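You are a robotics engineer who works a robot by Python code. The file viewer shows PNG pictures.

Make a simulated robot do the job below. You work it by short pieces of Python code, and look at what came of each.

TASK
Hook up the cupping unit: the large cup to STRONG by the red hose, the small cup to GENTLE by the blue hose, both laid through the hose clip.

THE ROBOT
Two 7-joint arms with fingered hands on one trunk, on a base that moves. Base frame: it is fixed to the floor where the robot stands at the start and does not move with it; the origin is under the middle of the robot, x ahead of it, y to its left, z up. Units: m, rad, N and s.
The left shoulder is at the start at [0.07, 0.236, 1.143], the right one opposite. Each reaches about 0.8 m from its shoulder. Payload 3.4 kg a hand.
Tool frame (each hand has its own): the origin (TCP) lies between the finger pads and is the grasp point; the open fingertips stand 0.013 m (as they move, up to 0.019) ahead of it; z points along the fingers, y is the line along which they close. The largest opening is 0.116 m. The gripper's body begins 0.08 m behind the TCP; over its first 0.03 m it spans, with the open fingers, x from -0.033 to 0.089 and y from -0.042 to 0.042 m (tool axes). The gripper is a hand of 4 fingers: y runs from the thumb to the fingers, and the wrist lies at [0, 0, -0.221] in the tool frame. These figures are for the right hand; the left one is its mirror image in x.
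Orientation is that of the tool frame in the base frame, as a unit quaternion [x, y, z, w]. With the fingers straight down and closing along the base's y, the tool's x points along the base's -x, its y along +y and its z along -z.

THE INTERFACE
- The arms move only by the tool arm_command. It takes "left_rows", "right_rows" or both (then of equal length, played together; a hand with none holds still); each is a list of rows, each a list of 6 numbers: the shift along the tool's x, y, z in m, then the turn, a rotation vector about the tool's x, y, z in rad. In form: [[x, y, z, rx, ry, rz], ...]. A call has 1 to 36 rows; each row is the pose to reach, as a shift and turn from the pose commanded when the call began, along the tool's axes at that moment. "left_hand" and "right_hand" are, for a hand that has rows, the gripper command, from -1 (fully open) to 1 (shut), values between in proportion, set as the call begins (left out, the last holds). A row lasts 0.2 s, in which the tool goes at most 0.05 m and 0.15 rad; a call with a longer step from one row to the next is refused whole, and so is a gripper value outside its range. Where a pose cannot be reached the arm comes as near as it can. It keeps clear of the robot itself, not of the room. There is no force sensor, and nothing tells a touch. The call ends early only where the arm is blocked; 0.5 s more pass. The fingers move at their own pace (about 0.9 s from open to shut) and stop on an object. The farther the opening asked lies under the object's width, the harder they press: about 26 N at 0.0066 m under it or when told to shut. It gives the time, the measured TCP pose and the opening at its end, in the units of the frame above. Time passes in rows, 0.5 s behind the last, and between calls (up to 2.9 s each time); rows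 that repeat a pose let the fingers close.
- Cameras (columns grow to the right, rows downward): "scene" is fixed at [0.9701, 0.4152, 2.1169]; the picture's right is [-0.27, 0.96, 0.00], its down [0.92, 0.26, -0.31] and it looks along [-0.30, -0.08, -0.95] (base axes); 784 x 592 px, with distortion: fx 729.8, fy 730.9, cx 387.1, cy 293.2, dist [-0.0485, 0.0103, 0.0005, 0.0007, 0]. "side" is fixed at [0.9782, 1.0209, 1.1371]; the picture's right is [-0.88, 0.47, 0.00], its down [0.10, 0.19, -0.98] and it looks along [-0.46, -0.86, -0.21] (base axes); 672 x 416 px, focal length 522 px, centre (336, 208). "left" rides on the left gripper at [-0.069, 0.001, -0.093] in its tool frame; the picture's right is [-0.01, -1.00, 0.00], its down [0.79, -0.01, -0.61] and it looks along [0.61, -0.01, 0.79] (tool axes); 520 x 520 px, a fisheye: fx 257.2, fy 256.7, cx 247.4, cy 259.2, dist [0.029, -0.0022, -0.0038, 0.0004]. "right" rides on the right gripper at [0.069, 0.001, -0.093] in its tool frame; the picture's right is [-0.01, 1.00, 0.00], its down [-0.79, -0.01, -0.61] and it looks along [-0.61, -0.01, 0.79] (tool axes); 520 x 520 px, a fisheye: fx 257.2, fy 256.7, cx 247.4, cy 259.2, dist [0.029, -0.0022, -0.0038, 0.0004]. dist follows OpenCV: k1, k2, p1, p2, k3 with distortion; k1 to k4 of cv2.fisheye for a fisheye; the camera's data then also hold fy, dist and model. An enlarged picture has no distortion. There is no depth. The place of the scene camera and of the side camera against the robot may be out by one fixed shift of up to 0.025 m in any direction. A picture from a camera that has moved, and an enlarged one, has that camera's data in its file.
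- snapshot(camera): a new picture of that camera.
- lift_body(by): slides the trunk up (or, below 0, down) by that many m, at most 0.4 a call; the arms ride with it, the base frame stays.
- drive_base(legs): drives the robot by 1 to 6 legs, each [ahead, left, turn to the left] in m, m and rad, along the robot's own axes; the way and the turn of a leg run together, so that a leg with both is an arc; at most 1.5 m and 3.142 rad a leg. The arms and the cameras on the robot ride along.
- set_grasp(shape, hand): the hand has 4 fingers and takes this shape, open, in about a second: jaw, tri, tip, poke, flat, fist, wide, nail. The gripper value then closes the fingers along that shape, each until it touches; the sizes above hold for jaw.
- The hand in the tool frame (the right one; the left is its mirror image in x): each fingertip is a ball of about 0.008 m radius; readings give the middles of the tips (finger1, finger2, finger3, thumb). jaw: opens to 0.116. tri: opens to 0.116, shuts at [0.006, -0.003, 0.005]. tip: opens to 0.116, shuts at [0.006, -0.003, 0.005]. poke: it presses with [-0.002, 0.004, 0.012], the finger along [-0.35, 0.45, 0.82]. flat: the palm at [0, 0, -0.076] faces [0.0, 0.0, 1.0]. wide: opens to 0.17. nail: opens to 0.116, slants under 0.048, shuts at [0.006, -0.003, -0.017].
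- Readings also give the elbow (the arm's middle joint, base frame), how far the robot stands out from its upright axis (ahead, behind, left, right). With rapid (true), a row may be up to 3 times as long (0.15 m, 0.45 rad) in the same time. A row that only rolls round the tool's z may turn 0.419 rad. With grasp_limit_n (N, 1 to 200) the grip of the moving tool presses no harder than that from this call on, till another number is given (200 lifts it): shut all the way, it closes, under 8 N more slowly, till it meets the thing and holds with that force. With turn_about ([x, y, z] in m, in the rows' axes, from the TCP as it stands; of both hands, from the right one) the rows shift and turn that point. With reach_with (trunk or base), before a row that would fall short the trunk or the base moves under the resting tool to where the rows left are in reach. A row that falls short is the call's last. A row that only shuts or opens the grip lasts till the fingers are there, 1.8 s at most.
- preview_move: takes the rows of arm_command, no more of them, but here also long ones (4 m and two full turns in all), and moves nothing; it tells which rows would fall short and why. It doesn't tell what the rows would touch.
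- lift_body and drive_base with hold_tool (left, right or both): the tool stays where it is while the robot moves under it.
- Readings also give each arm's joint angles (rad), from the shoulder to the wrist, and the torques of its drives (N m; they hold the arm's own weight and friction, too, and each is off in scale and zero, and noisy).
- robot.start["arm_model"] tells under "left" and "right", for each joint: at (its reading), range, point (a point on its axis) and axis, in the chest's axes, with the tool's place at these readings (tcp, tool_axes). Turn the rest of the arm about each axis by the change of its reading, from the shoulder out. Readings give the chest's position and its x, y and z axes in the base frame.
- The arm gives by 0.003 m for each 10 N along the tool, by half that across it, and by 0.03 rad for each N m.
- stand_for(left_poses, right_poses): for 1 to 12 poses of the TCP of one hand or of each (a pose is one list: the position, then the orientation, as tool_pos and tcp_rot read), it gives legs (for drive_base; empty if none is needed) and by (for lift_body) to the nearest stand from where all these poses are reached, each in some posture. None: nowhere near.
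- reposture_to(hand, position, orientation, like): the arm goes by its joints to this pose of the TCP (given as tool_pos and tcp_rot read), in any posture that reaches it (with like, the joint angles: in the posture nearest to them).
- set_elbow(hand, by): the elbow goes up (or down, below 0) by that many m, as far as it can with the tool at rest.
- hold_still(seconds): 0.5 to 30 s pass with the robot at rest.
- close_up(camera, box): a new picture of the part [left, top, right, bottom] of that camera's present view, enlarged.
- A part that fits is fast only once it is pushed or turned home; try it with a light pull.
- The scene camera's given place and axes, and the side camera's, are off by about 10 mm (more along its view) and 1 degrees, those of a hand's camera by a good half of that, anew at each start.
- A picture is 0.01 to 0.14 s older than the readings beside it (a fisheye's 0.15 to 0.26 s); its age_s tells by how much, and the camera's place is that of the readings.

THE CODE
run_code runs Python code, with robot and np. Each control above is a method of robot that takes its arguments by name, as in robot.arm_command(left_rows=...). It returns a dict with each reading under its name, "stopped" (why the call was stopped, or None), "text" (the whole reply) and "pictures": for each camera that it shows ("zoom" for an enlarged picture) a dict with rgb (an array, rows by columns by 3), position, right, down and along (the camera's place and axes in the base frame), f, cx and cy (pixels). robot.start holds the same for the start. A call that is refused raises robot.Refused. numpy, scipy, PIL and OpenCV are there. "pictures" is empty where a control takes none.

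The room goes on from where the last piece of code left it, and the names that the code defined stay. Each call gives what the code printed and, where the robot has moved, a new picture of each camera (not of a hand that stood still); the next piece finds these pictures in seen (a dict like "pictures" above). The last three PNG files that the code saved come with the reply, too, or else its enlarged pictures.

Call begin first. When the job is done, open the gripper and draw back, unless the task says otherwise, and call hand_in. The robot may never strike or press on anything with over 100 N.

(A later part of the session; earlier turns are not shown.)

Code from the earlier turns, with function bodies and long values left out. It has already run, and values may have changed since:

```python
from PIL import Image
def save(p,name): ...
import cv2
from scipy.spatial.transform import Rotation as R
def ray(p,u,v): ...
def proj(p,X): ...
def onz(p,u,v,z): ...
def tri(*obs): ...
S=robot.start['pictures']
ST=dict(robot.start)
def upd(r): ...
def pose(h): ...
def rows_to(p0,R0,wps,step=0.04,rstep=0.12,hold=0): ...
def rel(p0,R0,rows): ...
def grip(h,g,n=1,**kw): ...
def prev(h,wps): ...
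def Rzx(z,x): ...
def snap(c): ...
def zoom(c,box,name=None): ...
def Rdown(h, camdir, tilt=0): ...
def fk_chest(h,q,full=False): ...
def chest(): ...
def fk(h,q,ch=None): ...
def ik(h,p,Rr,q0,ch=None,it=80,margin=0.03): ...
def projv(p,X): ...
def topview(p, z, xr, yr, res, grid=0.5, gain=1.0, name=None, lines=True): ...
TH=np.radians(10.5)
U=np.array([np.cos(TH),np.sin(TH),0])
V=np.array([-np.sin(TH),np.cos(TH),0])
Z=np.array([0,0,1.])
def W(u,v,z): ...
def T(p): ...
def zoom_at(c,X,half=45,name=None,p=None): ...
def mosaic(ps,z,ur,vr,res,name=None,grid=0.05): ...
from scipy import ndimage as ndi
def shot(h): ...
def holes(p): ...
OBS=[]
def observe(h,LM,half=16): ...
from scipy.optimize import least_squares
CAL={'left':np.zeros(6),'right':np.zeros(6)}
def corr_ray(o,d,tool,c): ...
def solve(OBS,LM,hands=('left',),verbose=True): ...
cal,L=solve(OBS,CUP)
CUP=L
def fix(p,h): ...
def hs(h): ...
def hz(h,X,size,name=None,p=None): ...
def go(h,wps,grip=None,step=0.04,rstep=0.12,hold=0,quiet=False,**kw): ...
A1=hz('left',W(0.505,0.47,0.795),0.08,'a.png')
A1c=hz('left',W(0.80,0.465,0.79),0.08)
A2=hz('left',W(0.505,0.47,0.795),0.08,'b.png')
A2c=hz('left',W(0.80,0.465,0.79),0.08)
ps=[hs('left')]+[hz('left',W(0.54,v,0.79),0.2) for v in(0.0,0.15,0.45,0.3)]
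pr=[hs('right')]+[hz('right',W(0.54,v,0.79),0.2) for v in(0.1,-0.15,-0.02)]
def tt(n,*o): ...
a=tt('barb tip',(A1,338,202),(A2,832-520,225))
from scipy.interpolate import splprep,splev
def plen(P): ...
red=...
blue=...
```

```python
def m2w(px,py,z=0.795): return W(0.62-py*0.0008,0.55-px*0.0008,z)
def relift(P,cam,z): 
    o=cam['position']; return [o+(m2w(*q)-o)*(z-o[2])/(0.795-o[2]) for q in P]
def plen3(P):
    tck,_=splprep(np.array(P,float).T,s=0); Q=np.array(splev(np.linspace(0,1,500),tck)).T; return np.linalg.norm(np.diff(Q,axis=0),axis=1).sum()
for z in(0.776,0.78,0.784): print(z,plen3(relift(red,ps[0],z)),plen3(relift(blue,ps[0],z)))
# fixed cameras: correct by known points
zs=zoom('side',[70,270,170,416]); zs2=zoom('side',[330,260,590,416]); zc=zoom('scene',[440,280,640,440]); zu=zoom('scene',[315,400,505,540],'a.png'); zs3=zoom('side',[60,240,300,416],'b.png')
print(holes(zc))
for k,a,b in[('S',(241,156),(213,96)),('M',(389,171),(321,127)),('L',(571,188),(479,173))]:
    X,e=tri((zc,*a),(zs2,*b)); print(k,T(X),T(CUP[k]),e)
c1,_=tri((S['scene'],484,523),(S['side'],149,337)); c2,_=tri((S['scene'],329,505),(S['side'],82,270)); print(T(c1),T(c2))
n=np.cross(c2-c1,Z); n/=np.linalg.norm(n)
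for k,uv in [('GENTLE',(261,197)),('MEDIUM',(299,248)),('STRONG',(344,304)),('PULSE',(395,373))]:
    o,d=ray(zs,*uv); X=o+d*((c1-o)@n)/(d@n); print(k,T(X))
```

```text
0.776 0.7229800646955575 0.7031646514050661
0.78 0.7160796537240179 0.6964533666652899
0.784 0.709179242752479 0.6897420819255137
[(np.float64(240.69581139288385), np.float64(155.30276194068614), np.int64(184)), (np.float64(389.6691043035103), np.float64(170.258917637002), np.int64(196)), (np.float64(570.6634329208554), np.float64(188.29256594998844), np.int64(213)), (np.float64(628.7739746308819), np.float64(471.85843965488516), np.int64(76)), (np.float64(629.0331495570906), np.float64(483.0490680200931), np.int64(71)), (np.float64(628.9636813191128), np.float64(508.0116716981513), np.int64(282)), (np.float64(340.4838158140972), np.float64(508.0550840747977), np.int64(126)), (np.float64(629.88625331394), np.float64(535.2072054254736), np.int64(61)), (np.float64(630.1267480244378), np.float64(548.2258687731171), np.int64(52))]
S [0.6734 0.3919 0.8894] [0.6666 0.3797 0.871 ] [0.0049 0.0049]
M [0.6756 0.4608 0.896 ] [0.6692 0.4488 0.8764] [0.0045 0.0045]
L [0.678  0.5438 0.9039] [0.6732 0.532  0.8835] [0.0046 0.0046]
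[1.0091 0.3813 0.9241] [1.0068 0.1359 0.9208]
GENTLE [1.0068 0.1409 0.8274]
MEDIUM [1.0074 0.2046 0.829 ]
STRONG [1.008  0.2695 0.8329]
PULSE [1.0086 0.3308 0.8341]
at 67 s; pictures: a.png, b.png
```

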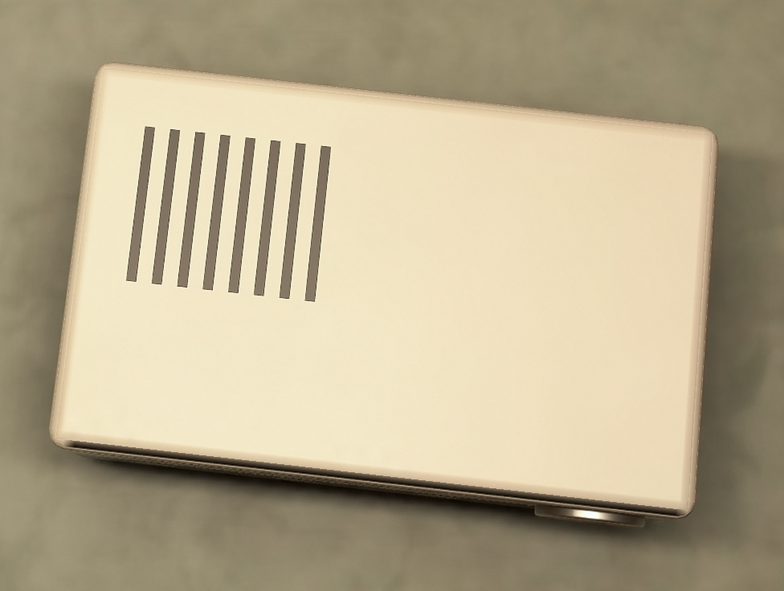

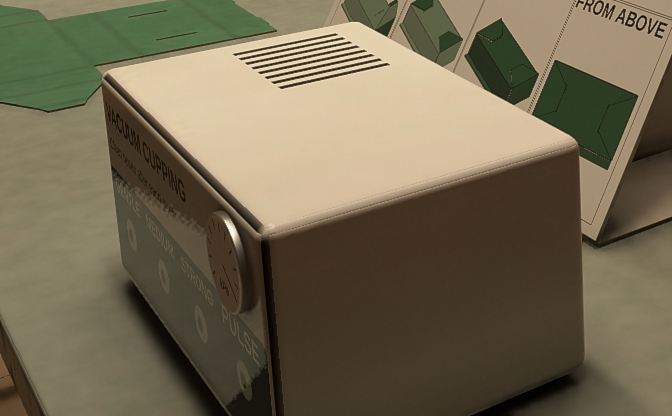

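```python
pl=hs('left'); print('foot',T(onz(pl,335,122,0.0)),T(onz(pl,335,132,0.0)))
pr_=hs('right'); print('foot2',T(onz(pr_,52,151,0.0)),T(onz(pr_,411,143,0.0)))
def drive_to(u,v,th,**kw):
    x,y,h=ST['robot x, y, heading']; d=W(u,v,0)[:2]-[x,y]; dth=(th+TH-h+np.pi)%(2*np.pi)-np.pi
    c,s=np.cos(h),np.sin(h); dl=np.array([c*d[0]+s*d[1],-s*d[0]+c*d[1]])
    if abs(dth)>1e-4:
        a=np.sin(dth)/dth; b=(1-np.cos(dth))/dth; dl=np.linalg.solve([[a,-b],[b,a]],dl)
    r=upd(robot.drive_base(legs=[[float(dl[0]),float(dl[1]),float(dth)]],**kw)); base(); return r
def base():
    x,y,h=ST['robot x, y, heading']; print('base T',T([x,y,0])[:2],'heading',round(h-TH,4),'chest z',ST['chest position'][2],'out',ST['stands out'])
go('left',[(W(0.40,0.40,1.13),Rdown('left',TH,0))])
drive_to(0,0,0)
drive_to(0.08,0.55,0)
print(T(pose('left')[0]),T(pose('right')[0]))
n0=len(OBS)
for (pp,yaw,tl) in [((0.50,0.45,1.12),TH,0),((0.54,0.45,1.02),TH,0),((0.56,0.42,1.03),TH+0.7,0),((0.62,0.42,1.05),TH+1.4,0.0),((0.55,0.50,1.0),TH-0.6,0.2),((0.60,0.46,0.98),TH,0.0),((0.56,0.45,1.0),TH,0.7)]:
    go('right',[(W(*pp),Rdown('right',yaw,tl))],hold=3)
    print(observe('right',CUP))
```

```text
foot [0.5167 0.7339 0.    ] [0.5644 0.7395 0.    ]
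foot2 [ 0.4946 -1.2417  0.    ] [0.509  0.7314 0.    ]
left at T [0.4002 0.3971 1.1291] err [ 0.2 -2.9 -0.9] rot err 0.008 open 0.116 q [0.457, 2.3, -0.288, 1.84, -0.873, 1.635, 1.768]
base T [-0.0016  0.0011] heading 0.0047 chest z 1.1434 out [0.445, 0.263, 0.542, 0.385]
base T [0.0823 0.5391] heading -0.0143 chest z 1.1435 out [0.444, 0.263, 0.542, 0.385]
[0.4111 0.9972 1.1311] [0.483  0.4811 1.1537]
right at T [0.5004 0.4518 1.1195] err [ 0.4  1.8 -0.5] rot err 0.006 open 0.1151 q [2.059, 0.536, -1.532, 1.691, 2.028, -1.789, -0.374]
3
right at T [0.5408 0.4521 1.0201] err [0.8 2.1 0.1] rot err 0.009 open 0.1151 q [1.89, 0.522, -1.655, 1.682, 1.854, -1.621, -0.435]
3
right at T [0.5587 0.4171 1.0297] err [-1.3 -2.9 -0.3] rot err 0.004 open 0.1151 q [1.85, 0.595, -1.597, 1.639, 1.815, -1.682, -1.229]
3
right at T [0.6208 0.4217 1.0511] err [0.8 1.7 1.1] rot err 0.005 open 0.1151 q [1.827, 0.421, -1.553, 1.271, 1.759, -1.752, -2.119]
2
right at T [0.5518 0.4991 1.0016] err [ 1.8 -0.9  1.6] rot err 0.007 open 0.1151 q [1.906, 0.332, -1.714, 1.676, 1.693, -1.571, 0.34]
3
right at T [0.5969 0.4604 0.9793] err [-3.1  0.4 -0.7] rot err 0.004 open 0.1151 q [1.772, 0.4, -1.672, 1.419, 1.758, -1.576, -0.578]
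3
right at T [0.5609 0.4483 0.9993] err [ 0.9 -1.7 -0.7] rot err 0.002 open 0.1151 q [1.941, 0.67, -1.824, 2.238, 1.073, -1.381, 0.068]
3
at 87 s; pictures: scene, right, left, side, 165_zoom.png, 166_zoom.png, 167_zoom.png
```

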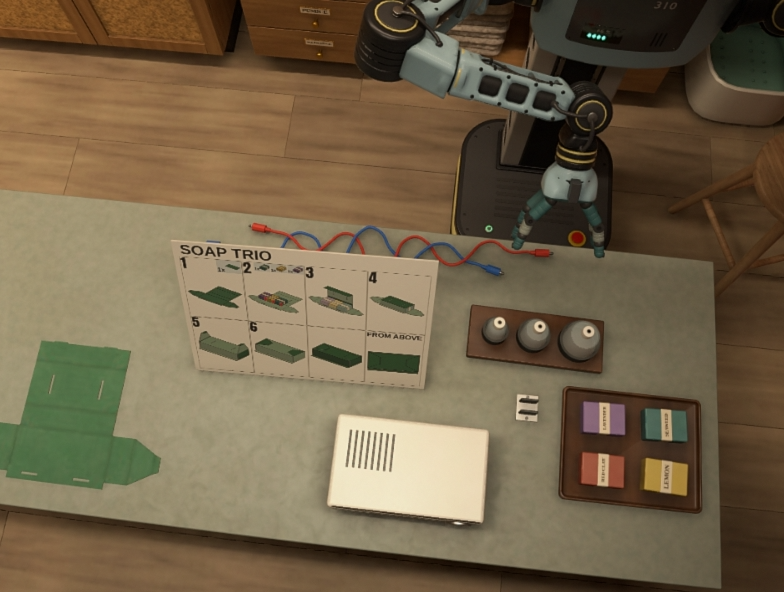

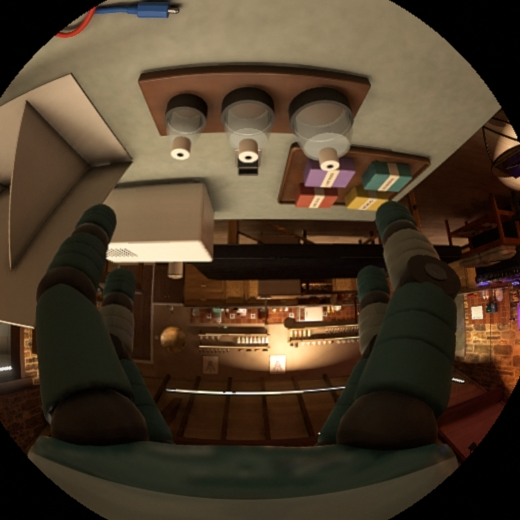

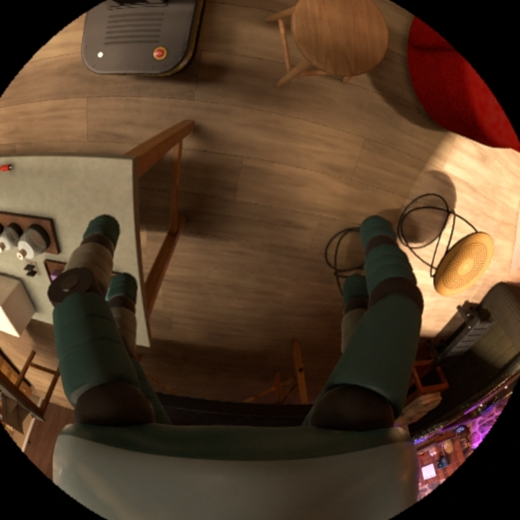

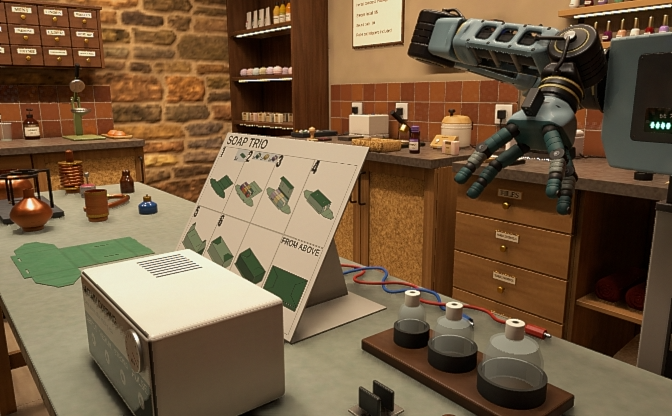

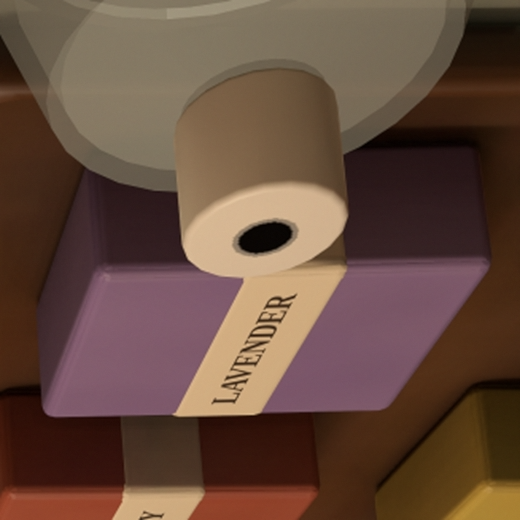

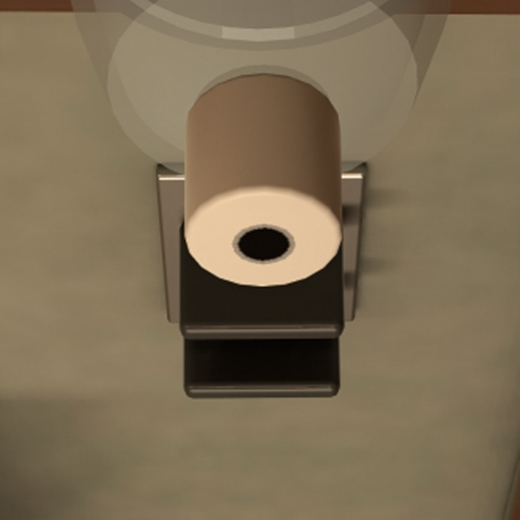

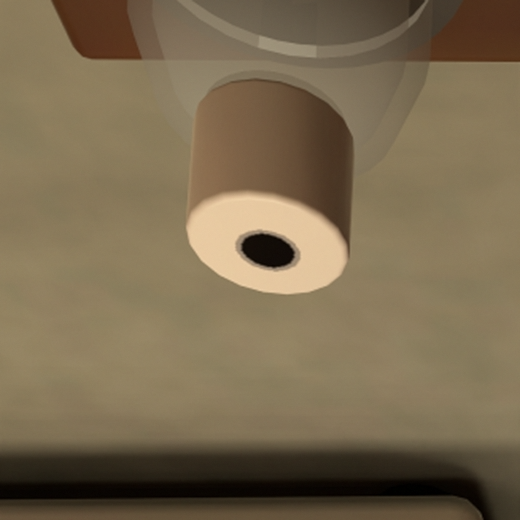

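```python
CAL0=dict(CAL)
calr,Lr=solve(OBS[n0:],CUP,hands=('right',))
for k in Lr: print(k,T(Lr[k]),T(CUP[k]))
cal,L=solve(OBS,CUP,hands=('left','right'))
for k in L: print(k,T(L[k]))
```

```text
res mm [0.1 0.1 0.2 0.6 0.7 0.9 0.6 0.7 0.5 0.6 0.2 0.4 0.3 0.5 0.6 0.5 0.5 0.1 0.1 0.3]
{'left': array([-0.007 , -0.0038, -0.0031,  0.002 ,  0.0032,  0.0069]), 'right': array([-0.0034,  0.0017,  0.0019, -0.0015,  0.0068,  0.0035])}
{'L': array([0.5608, 0.6472, 0.8821]), 'M': array([0.5742, 0.5652, 0.8747]), 'S': array([0.585 , 0.4965, 0.8685])}
sd [0.0018 0.0012 0.0014 0.0041 0.0032 0.0033 0.0009 0.0009 0.0022 0.001  0.0006 0.0023 0.0013 0.0011 0.0022]
L [0.6694 0.5342 0.8821] [0.6732 0.532  0.8835]
M [0.6676 0.4511 0.8747] [0.6692 0.4488 0.8764]
S [0.6657 0.3816 0.8685] [0.6666 0.3797 0.871 ]
res mm [0.1 0.4 1.5 1.2 0.7 0.8 1.6 1.8 2.3 2.7 2.8 1.5 0.7 0.3 0.6 0.8 0.7 0.3 0.2 0.2 0.3 0.6 0.8 1.  0.9 1.1 0.9 0.4 0.5 0.2 0.4 0.6 0.8 0.8 0.8 0.6 0.2
 0. ]
{'left': array([-0.0089, -0.0059, -0.0016, -0.0014,  0.0026,  0.0068]), 'right': array([-0.0021,  0.0007,  0.0009, -0.0031,  0.0059,  0.0056])}
{'L': array([0.5624, 0.6475, 0.8806]), 'M': array([0.5756, 0.5644, 0.8729]), 'S': array([0.5862, 0.495 , 0.8669])}
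sd [0.0016 0.0014 0.0011 0.0041 0.004  0.0035 0.0014 0.0011 0.0012 0.0038 0.0035 0.0031 0.0007 0.0006 0.0016 0.0006 0.0004 0.0015 0.0007 0.0006 0.0014]
L [0.671  0.5341 0.8806]
M [0.6688 0.45   0.8729]
S [0.6665 0.3799 0.8669]
at 87 s; pictures: none, as the robot has not moved
```

```python
CAL['right']=calr['right']; CUPH={'left':dict(CUP),'right':Lr}
def g_of(op): return float(np.clip(1-2*op/0.116,-1,1))
go('right',[(W(0.45,0.35,1.10),Rdown('right',TH,0)),(W(0.45,0.25,1.10),Rdown('right',TH+np.pi/2,0))],grip=g_of(0.045))
go('left',[(W(0.42,0.87,1.10),Rdown('left',TH-np.pi/2,0))],grip=g_of(0.045))
drive_to(0.13,0.12,0)
upd(robot.lift_body(by=-0.08))
go('left',[(W(0.497,0.445,0.90),Rdown('left',TH-np.pi/2,0))],hold=3)
go('right',[(W(0.53,-0.15,0.90),Rdown('right',TH+np.pi/2,0))],hold=3)
B1=hz('left',W(0.497,0.462,0.785),0.09,'a.png'); C1=hz('right',W(0.543,-0.18,0.785),0.09,'b.png')
```

```text
right at T [0.4506 0.2508 1.1005] err [0.6 0.8 0.5] rot err 0.005 open 0.0454 q [2.007, 1.223, -1.457, 2.035, 1.962, -1.965, -2.257]
left at T [0.4229 0.872  1.0992] err [ 2.9  2.  -0.8] rot err 0.003 open 0.0446 q [0.239, 2.018, 0.187, 2.119, -0.963, 1.689, 0.586]
base T [0.1303 0.1246] heading 0.0007 chest z 1.1419 out [0.436, 0.263, 0.559, 0.548]
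left at T [0.4975 0.4434 0.9028] err [ 0.5 -1.6  2.8] rot err 0.003 open 0.0447 q [-0.129, 2.035, 0.182, 2.203, -1.171, 1.335, 0.651]
right at T [ 0.5308 -0.1501  0.8988] err [ 0.8 -0.1 -1.2] rot err 0.007 open 0.0455 q [1.744, 1.253, -1.569, 2.117, 1.7, -1.686, -2.272]
at 104 s; pictures: scene, right, left, side, a.png, b.png
```

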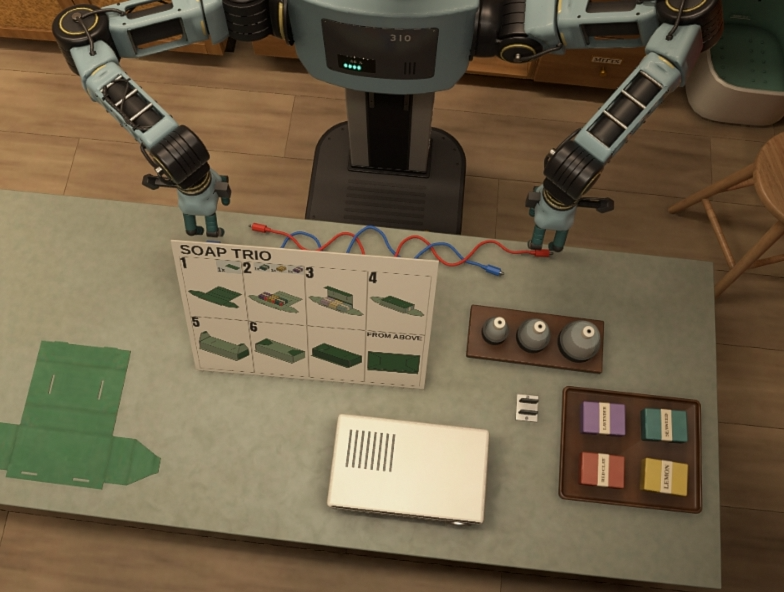

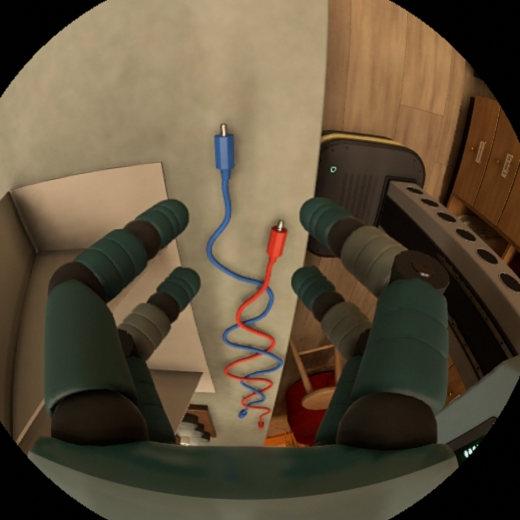

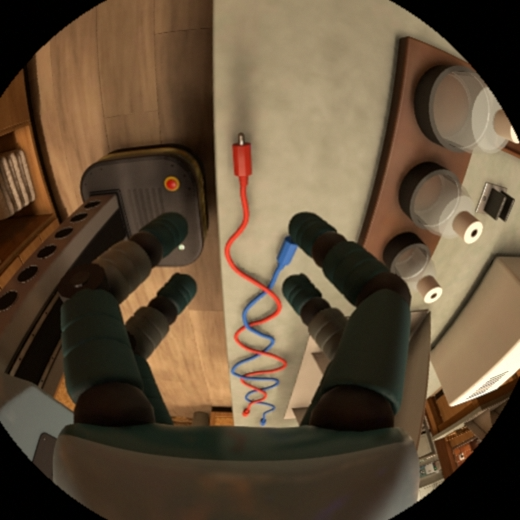

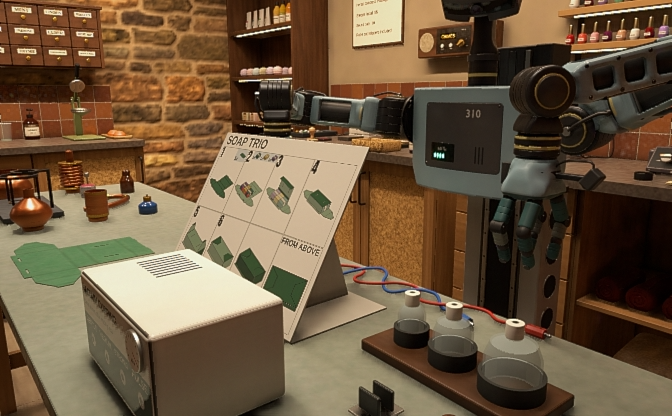

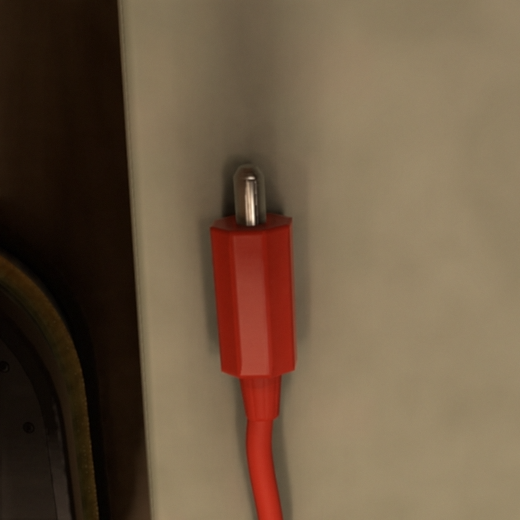

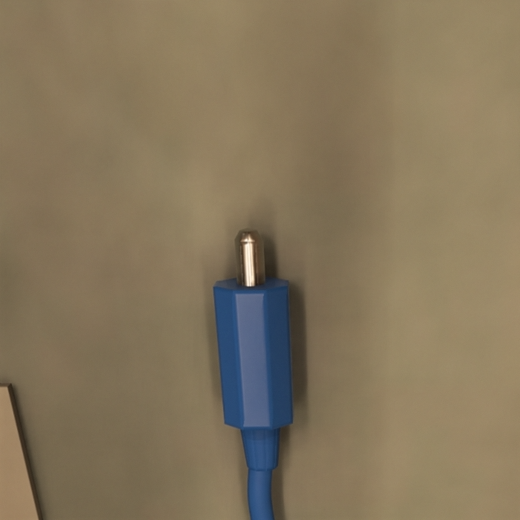

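```python
go('left',[(W(0.51,0.40,0.835),Rdown('left',TH-np.pi/2,0))],hold=3)
go('right',[(W(0.535,-0.11,0.835),Rdown('right',TH+np.pi/2,0))],hold=3)
B2=hz('left',W(0.497,0.462,0.785),0.08); C2=hz('right',W(0.543,-0.18,0.785),0.08)
def side_by(name,*ps,grid=True):
    ims=[]
    for p in ps:
        im=np.asarray(p['rgb']).astype('uint8').copy()
        if grid:
            for g in range(0,max(im.shape),50):
                if g<im.shape[1]: cv2.line(im,(g,0),(g,6),(255,255,0),1); cv2.putText(im,str(g),(g+2,16),0,0.33,(255,255,0),1)
                if g<im.shape[0]: cv2.line(im,(0,g),(6,g),(255,255,0),1); cv2.putText(im,str(g),(8,g+4),0,0.33,(255,255,0),1)
        ims.append(im)
    H=max(i.shape[0] for i in ims); ims=[np.pad(i,((0,H-i.shape[0]),(0,0),(0,0))) for i in ims]
    Image.fromarray(np.hstack(ims)).save(name)
side_by('a.png',B2); side_by('b.png',C2)
```

```text
left at T [0.509  0.3996 0.8341] err [-1.  -0.4 -0.9] rot err 0.003 open 0.0447 q [-0.501, 2.206, 0.323, 2.21, -1.243, 1.052, 0.81]
right at T [ 0.5337 -0.1113  0.8359] err [-1.3 -1.3  0.9] rot err 0.006 open 0.0455 q [1.635, 1.145, -1.66, 2.133, 1.574, -1.532, -2.147]
at 106 s; pictures: scene, right, left, side, a.png, b.png
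```

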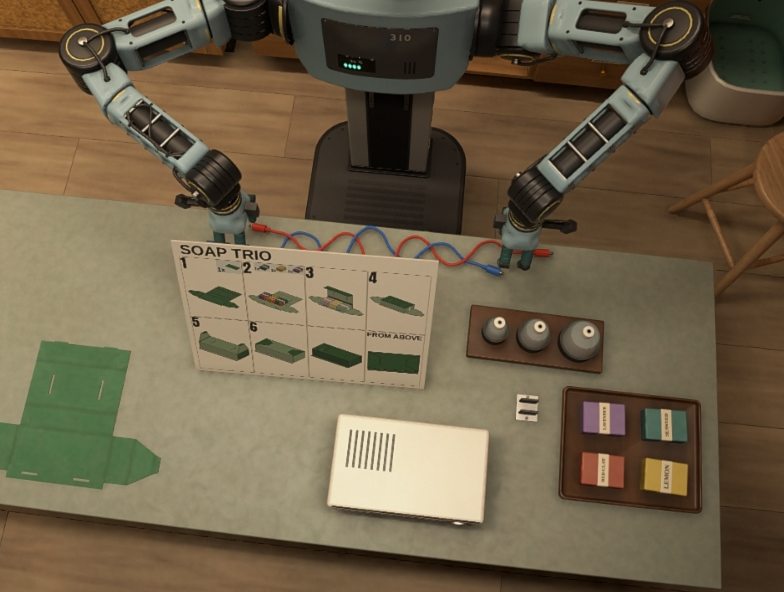

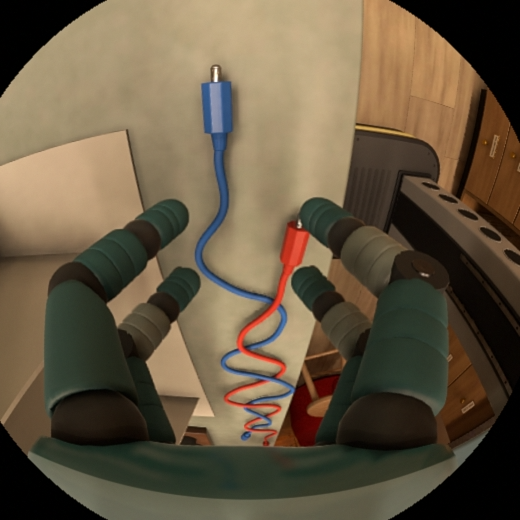

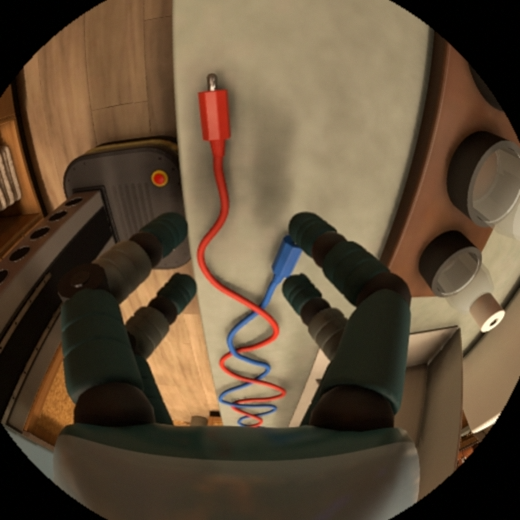

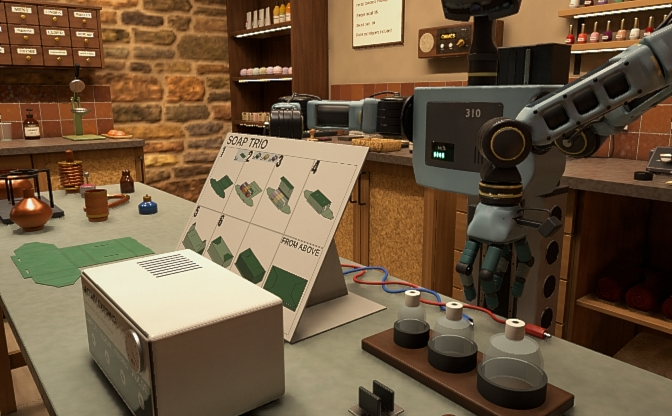

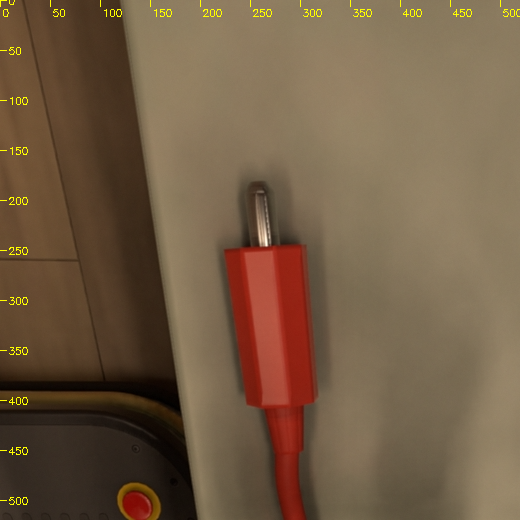

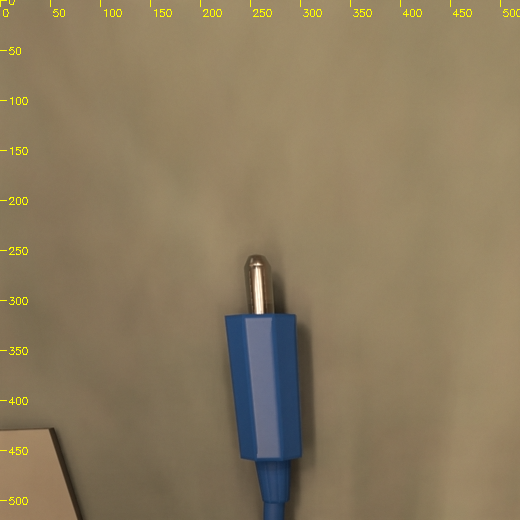

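```python
f1=tt('red f',(B1,248,231),(B2,259,247)); r1=tt('red r',(B1,254,377),(B2,276,407)); t1=tt('tip',(B1,250,164),(B2,259,181))
f2=tt('blue f',(C1,250,291),(C2,258,314)); r2=tt('blue r',(C1,259,428),(C2,267,460)); t2=tt('tip',(C1,249,229),(C2,257,254))
for z in (0.784,0.787,0.79):
    print(z,'red',T(onz(B2,259,247,z)),T(onz(B2,276,407,z)),'blue',T(onz(C2,258,314,z)),T(onz(C2,267,460,z)))
print('w',np.linalg.norm(onz(B2,224,250,0.782)-onz(B2,305,245,0.782)),np.linalg.norm(onz(C2,225,316,0.782)-onz(C2,296,315,0.782)))
# fingertip overlay as a calibration check
def tips_overlay(h,name):
    p=hs(h); P,Rt=pose(h); z=hz(h,P+Rt.apply([0,0,0.0]),0.11,p=p); im=np.asarray(z['rgb']).astype('uint8').copy()
    for t in ST[h+'_fingertips']:
        X=P+Rt.apply(t); u,v=proj(z,X); rr=z['f']*0.008/((X-z['position'])@z['along']); cv2.circle(im,(int(u),int(v)),int(rr),(255,255,0),1)
    z['rgb']=im; return z
side_by('a.png',tips_overlay('left',''),tips_overlay('right',''))
print(ST['left_fingertips'],ST['right_fingertips'])
```

```text
red f [0.4948 0.4736 0.794 ] [0.0594 0.0594]
red r [0.4955 0.4476 0.7943] [0.0244 0.0244]
tip [0.4949 0.483  0.7868] [0.2587 0.2587]
blue f [ 0.5463 -0.1824  0.7922] [0.2485 0.2485]
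blue r [ 0.5468 -0.1556  0.7904] [0.7176 0.7176]
tip [ 0.5463 -0.1922  0.7856] [0.1882 0.1882]
0.784 red [0.4934 0.4736 0.784 ] [0.4943 0.4456 0.784 ] blue [ 0.5475 -0.1828  0.784 ] [ 0.5482 -0.1545  0.784 ]
0.787 red [0.4938 0.4736 0.787 ] [0.4946 0.4462 0.787 ] blue [ 0.5471 -0.1826  0.787 ] [ 0.5479 -0.155   0.787 ]
0.79 red [0.4942 0.4736 0.79  ] [0.495  0.4468 0.79  ] blue [ 0.5468 -0.1825  0.79  ] [ 0.5475 -0.1554  0.79  ]
w 0.015842669682906395 0.01563301158988435
[[-0.0191, 0.0308, 0.0048], [0.0181, 0.0305, 0.0038], [0.0186, -0.0311, 0.0039], [-0.0191, -0.03, 0.0048]] [[0.0182, 0.0294, 0.0037], [-0.019, 0.0297, 0.005], [-0.019, -0.0297, 0.0051], [0.0182, -0.0309, 0.0045]]
at 106 s; pictures: a.png
```

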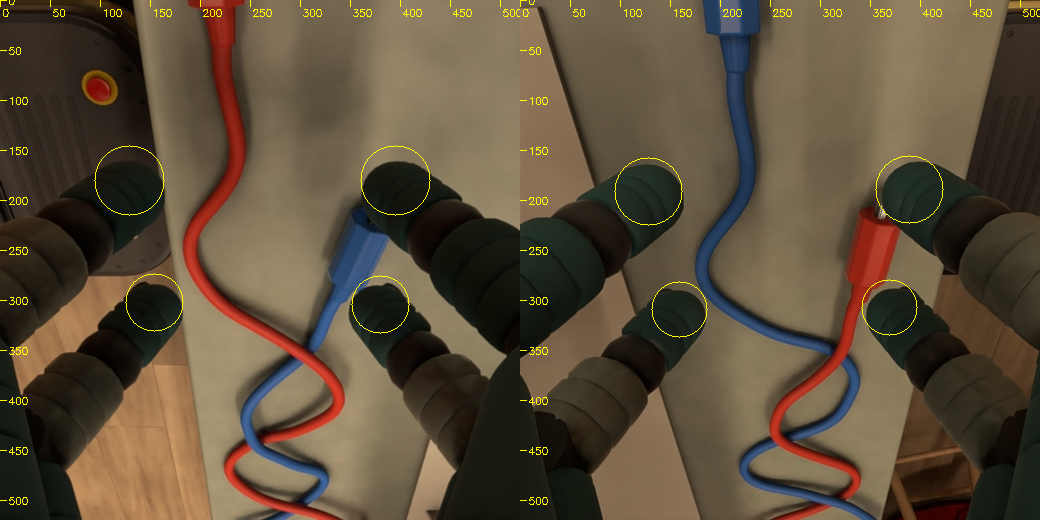

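```python
def settle(h,p,Rr,tol=0.0008,n=3,**kw):
    for i in range(n):
        go(h,[(p,Rr)],hold=1,quiet=True,**kw)
        if np.linalg.norm(pose(h)[0]-p)<tol: break
    print(h,'T',T(pose(h)[0]),'err',np.round((T(pose(h)[0])-T(p))*1000,1),'rot',np.round((Rr.inv()*pose(h)[1]).as_rotvec(),3),'open',ST[h+'_opening'])
RL=Rdown('left',TH-np.pi/2+0.02,0); RR=Rdown('right',TH+np.pi/2-0.02,0)
go('left',[(W(0.4955,0.440,0.83),RL)],grip=g_of(0.036)); go('left',[(W(0.4955,0.440,0.797),RL)],step=0.015)
go('right',[(W(0.5468,-0.149,0.83),RR)],grip=g_of(0.036)); go('right',[(W(0.5468,-0.149,0.796),RR)],step=0.015)
settle('left',W(0.4955,0.440,0.791),RL); settle('right',W(0.5468,-0.149,0.790),RR)
side_by('a.png',tips_overlay('left',''),tips_overlay('right',''))
zs=zoom_at('side',W(0.4955,0.45,0.81),35,'b.png')
```

```text
left at T [0.4961 0.4399 0.8299] err [ 0.6 -0.1 -0.1] rot err 0.004 open 0.0348 q [-0.328, 2.049, 0.131, 2.234, -1.328, 1.122, 0.731]
left at T [0.4947 0.441  0.7943] err [-0.8  1.  -2.7] rot err 0.007 open 0.0355 q [-0.456, 2.066, 0.133, 2.229, -1.417, 1.018, 0.785]
right at T [ 0.5493 -0.1481  0.8315] err [2.5 0.9 1.5] rot err 0.008 open 0.0337 q [1.614, 1.215, -1.653, 2.056, 1.571, -1.522, -2.274]
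right at T [ 0.5455 -0.1484  0.7948] err [-1.3  0.6 -1.2] rot err 0.007 open 0.0347 q [1.569, 1.213, -1.719, 2.066, 1.492, -1.436, -2.258]
left T [0.4956 0.44   0.7919] err [ 0.1 -0.   0.9] rot [ 0.015 -0.007 -0.002] open 0.0362
right T [ 0.5468 -0.1494  0.7934] err [ 0.  -0.4  3.4] rot [0.006 0.    0.002] open 0.037
at 115 s; pictures: scene, right, left, side, a.png, b.png
```

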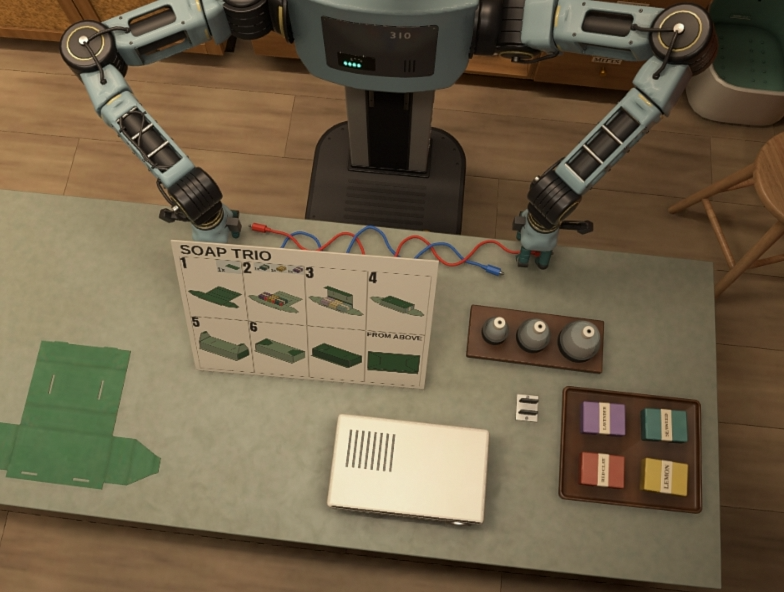

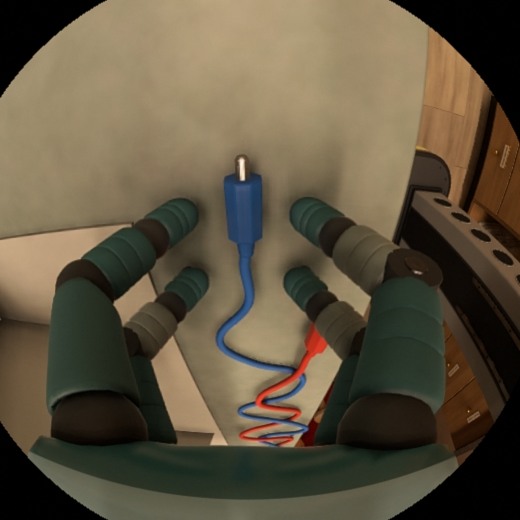

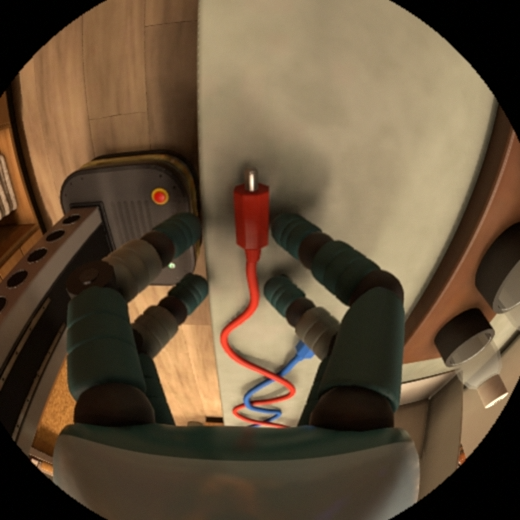

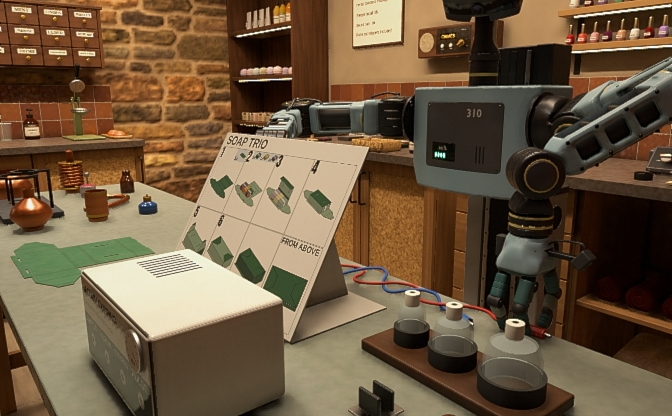

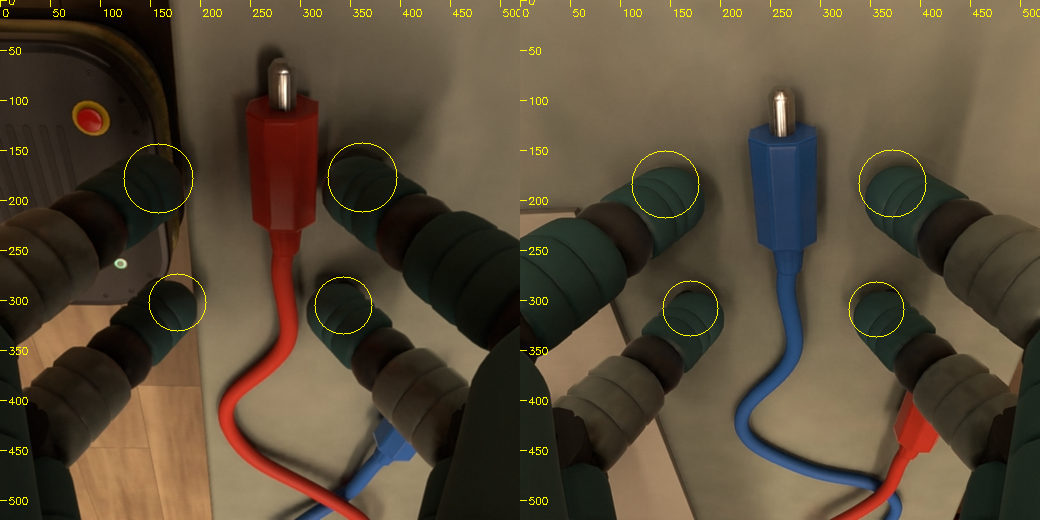

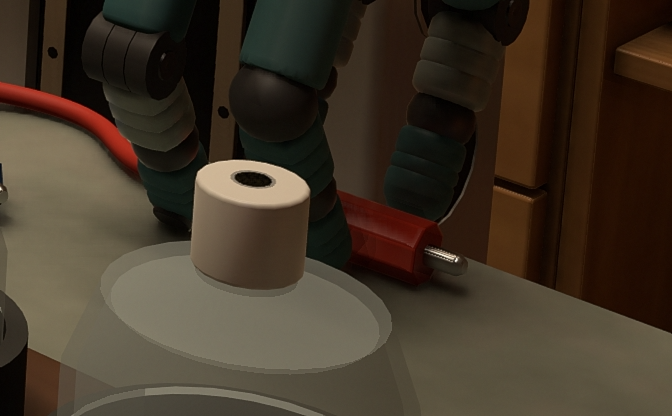

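```python
def nudge(h,d,rv=(0,0,0),n=1,**kw):
    Rt=pose(h)[1]; row=list(map(float,np.r_[Rt.inv().apply(d),Rt.inv().apply(rv)]))
    r=upd(robot.arm_command(**{h+'_rows':[[x*(i+1)/n for x in row] for i in range(n)]},**kw)); return r
for h,Rr in (('right',RR),('left',RL)):
    for i in range(4):
        nudge(h,Z*0.003); print(h,T(pose(h)[0]),np.round((Rr.inv()*pose(h)[1]).as_rotvec(),3),ST[h+'_joint torques'],ST[h+'_opening'])
```

```text
right [ 0.5467 -0.1492  0.7935] [0.003 0.    0.002] [4.61, -1.27, 1.83, 0.94, 0.6, 0.82, -0.03] 0.0367
right [ 0.5476 -0.1479  0.7931] [ 0.002 -0.001 -0.001] [6.52, -0.49, 3.69, -0.34, 0.1, 0.09, -0.07] 0.0344
right [ 0.5475 -0.1475  0.7932] [ 0.002 -0.001 -0.001] [9.05, -0.89, 5.32, 0.19, 0.15, 0.1, -0.06] 0.0343
right [ 0.5476 -0.147   0.7966] [ 0.003  0.    -0.001] [9.47, -0.52, 6.18, -0.38, 0.0, -0.03, -0.07] 0.0348
left [0.4929 0.4393 0.7931] [ 0.    -0.003  0.001] [7.06, 5.25, 3.08, -2.39, -0.02, -0.22, -0.07] 0.0335
left [0.4925 0.4389 0.7928] [-0.004 -0.002  0.001] [10.16, 5.09, 3.77, -2.07, 0.07, -0.02, -0.06] 0.0342
left [0.4925 0.4397 0.7948] [-0.012  0.002  0.001] [11.21, 5.86, 4.81, -2.05, 0.22, 0.07, -0.05] 0.0362
left [0.4926 0.4421 0.7983] [-0.012  0.002  0.001] [11.26, 6.04, 4.35, -1.66, 0.16, 0.05, -0.02] 0.0371
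at 121 s; pictures: scene, right, left, side
```

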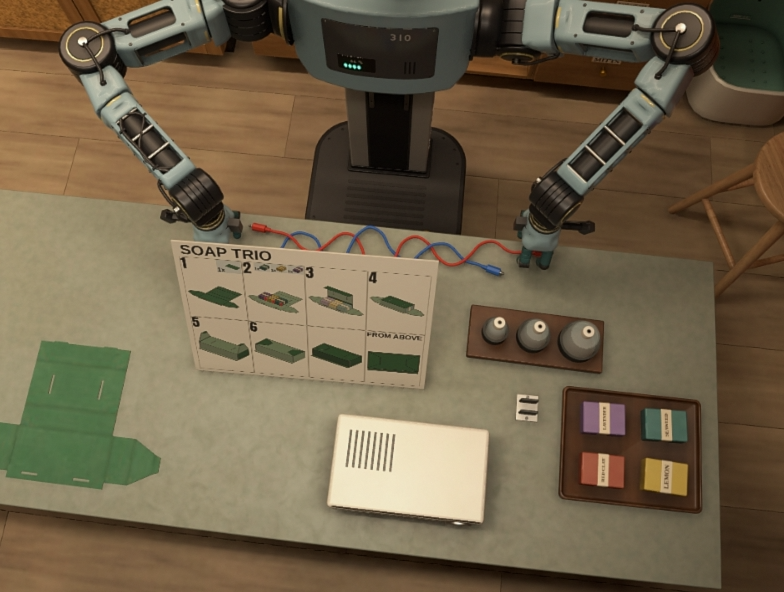

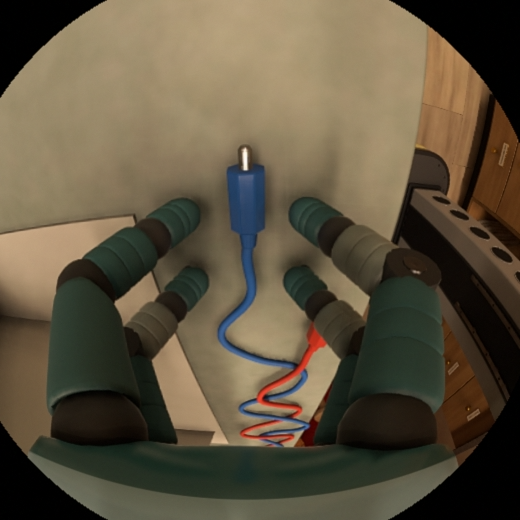

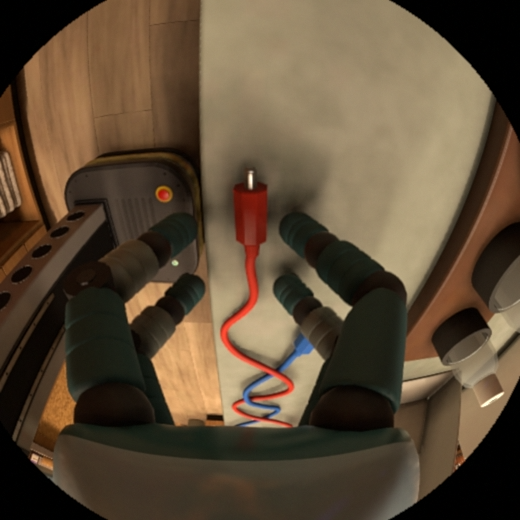

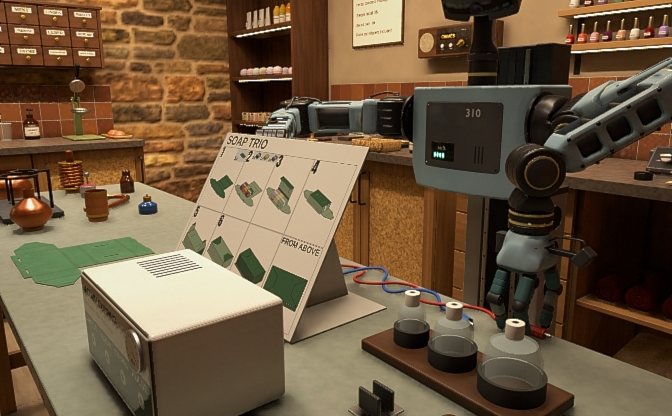

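```python
TZ=0.780; PL=0.026; PR=0.0075; BL=0.0095; BR=0.0023
def plug_pts(F,d,up):
    d=d/np.linalg.norm(d); e1=up-d*(up@d); e1/=np.linalg.norm(e1); e2=np.cross(d,e1)
    an=np.pi/8+np.arange(8)*np.pi/4; ring=(np.outer(np.cos(an),e1)+np.outer(np.sin(an),e2))*PR/np.cos(np.pi/8)
    return F+ring,F-d*PL+ring,e1,e2
def draw_plug(p,F,d,up,col=(255,255,0)):
    q=dict(p); im=np.asarray(p['rgb']).astype('uint8').copy(); a,b,e1,e2=plug_pts(F,d,up)
    P=lambda X:tuple(int(round(c*16)) for c in proj(p,X))
    for i in range(8):
        cv2.line(im,P(a[i]),P(a[(i+1)%8]),col,1,cv2.LINE_AA,4)
    hull=cv2.convexHull(np.array([P(x) for x in np.r_[a,b]])); cv2.polylines(im,[hull],True,col,1,cv2.LINE_AA,4)
    c=F+d*(BL-BR); cv2.circle(im,P(c),int(16*p['f']*BR/((c-p['position'])@p['along'])),(0,255,0),1,cv2.LINE_AA,4)
    q['rgb']=im; return q
def cmask(p,col):
    im=cv2.GaussianBlur(np.asarray(p['rgb']).astype('f4'),(0,0),1.0); r,g,b=im[...,0],im[...,1],im[...,2]
    if col=='red': return (r>2.1*g)&(r>2.1*b)&(r>35)
    return (b>1.12*g)&(b>1.15*r)&(b>25)
def sdf(m): return ndi.distance_transform_edt(~m)-ndi.distance_transform_edt(m)
def sil_res(p,sd,F,d,up):
    a,b,_,_=plug_pts(F,d,up); u,v=projv(p,np.r_[a,b]); pts=np.c_[u,v]
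    from scipy.spatial import ConvexHull
    cen=pts.mean(0); hull=ConvexHull(pts); eq=hull.equations
    ax=proj(p,F)-proj(p,F-d*PL); a0=np.arctan2(ax[1],ax[0]); an=a0+np.linspace(-2.75,2.75,48)
    D=np.c_[np.cos(an),np.sin(an)]; den=D@eq[:,:2].T; t=np.where(den>1e-9,-(eq[:,:2]@cen+eq[:,2])/np.maximum(den,1e-9),1e9).min(1)
    Q=cen+D*t[:,None]; s=ndi.map_coordinates(sd,[Q[:,1],Q[:,0]],order=1,mode='nearest')
    return s*((F-p['position'])@p['along'])/p['f']*1000
def fit_table(p,col,F0,yaw0,z=TZ+PR):
    sd=sdf(cmask(p,col))
    def f(x): return sil_res(p,sd,np.array([x[0]/1000,x[1]/1000,z]),np.array([np.cos(x[2]/50),np.sin(x[2]/50),0]),Z)
    x=np.array([F0[0]*1000,F0[1]*1000,yaw0*50])
    for sc in(3,0.4): s=least_squares(f,x,loss='cauchy',f_scale=sc,diff_step=None,x_scale=1,jac='3-point'); x=s.x
    F=np.array([x[0]/1000,x[1]/1000,z]); yaw=x[2]/50; d=np.array([np.cos(yaw),np.sin(yaw),0])
    print(col,'F',T(F),'yawT',round(yaw-TH,3),'med res',np.round(np.median(np.abs(s.fun)),2)); return F,d,yaw
def intool(h,X): P,Rt=pose(h); return Rt.inv().apply(np.array(X)-P)
pL=hz('left',W(0.495,0.462,0.787),0.07); FL,dL,yL=fit_table(pL,'red',W(0.497,0.4736,0),TH+np.pi/2)
pR=hz('right',W(0.547,-0.17,0.787),0.07); FR,dR,yR=fit_table(pR,'blue',W(0.547,-0.1825,0),TH-np.pi/2)
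side_by('a.png',draw_plug(pL,FL,dL,Z),draw_plug(pR,FR,dR,Z))
print(intool('left',FL),intool('right',FR))
```

```text
red F [0.4956 0.4753 0.7875] yawT 1.62 med res 0.24
blue F [ 0.5459 -0.1811  0.7875] yawT -1.572 med res 0.27
[-0.0331 -0.0038  0.0107] [0.035  0.0017 0.0079]
at 121 s; pictures: a.png
```

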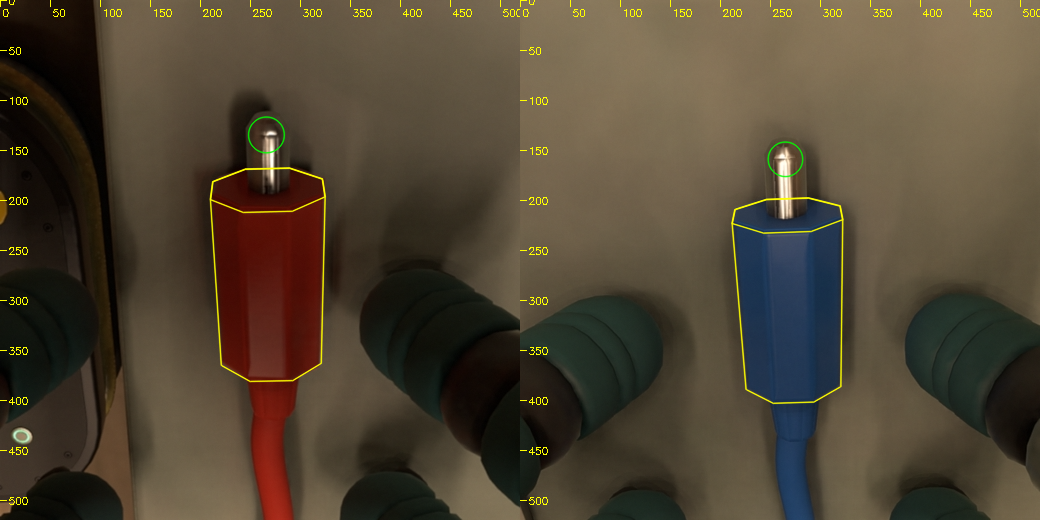

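```python
BL=0.010; BR=0.0025
nudge('left',U*0.0045-Z*0.0042,rv=pose('left')[1].apply([0.010,0,0])*0+Z*0.02,n=2,left_hand=g_of(0.026)); nudge('right',-U*0.0015-Z*0.0028+V*0.0005,n=2,right_hand=g_of(0.026))
for h in('left','right'): print(h,T(pose(h)[0]),ST[h+'_opening'])
pL=hz('left',W(0.495,0.462,0.787),0.07); FL,dL,yL=fit_table(pL,'red',FL,yL)
pR=hz('right',W(0.547,-0.17,0.787),0.07); FR,dR,yR=fit_table(pR,'blue',FR,yR)
print(intool('left',FL),intool('right',FR))
side_by('a.png',draw_plug(pL,FL,dL,Z),draw_plug(pR,FR,dR,Z))
```

```text
left [0.497  0.4406 0.7957] 0.0261
right [ 0.5482 -0.1429  0.7932] 0.0258
red F [0.4952 0.476  0.7875] yawT 1.605 med res 0.36
blue F [ 0.5464 -0.1798  0.7875] yawT -1.565 med res 0.19
[-0.0354  0.0004  0.0083] [0.0369 0.0012 0.0057]
at 123 s; pictures: scene, right, left, side, a.png
```

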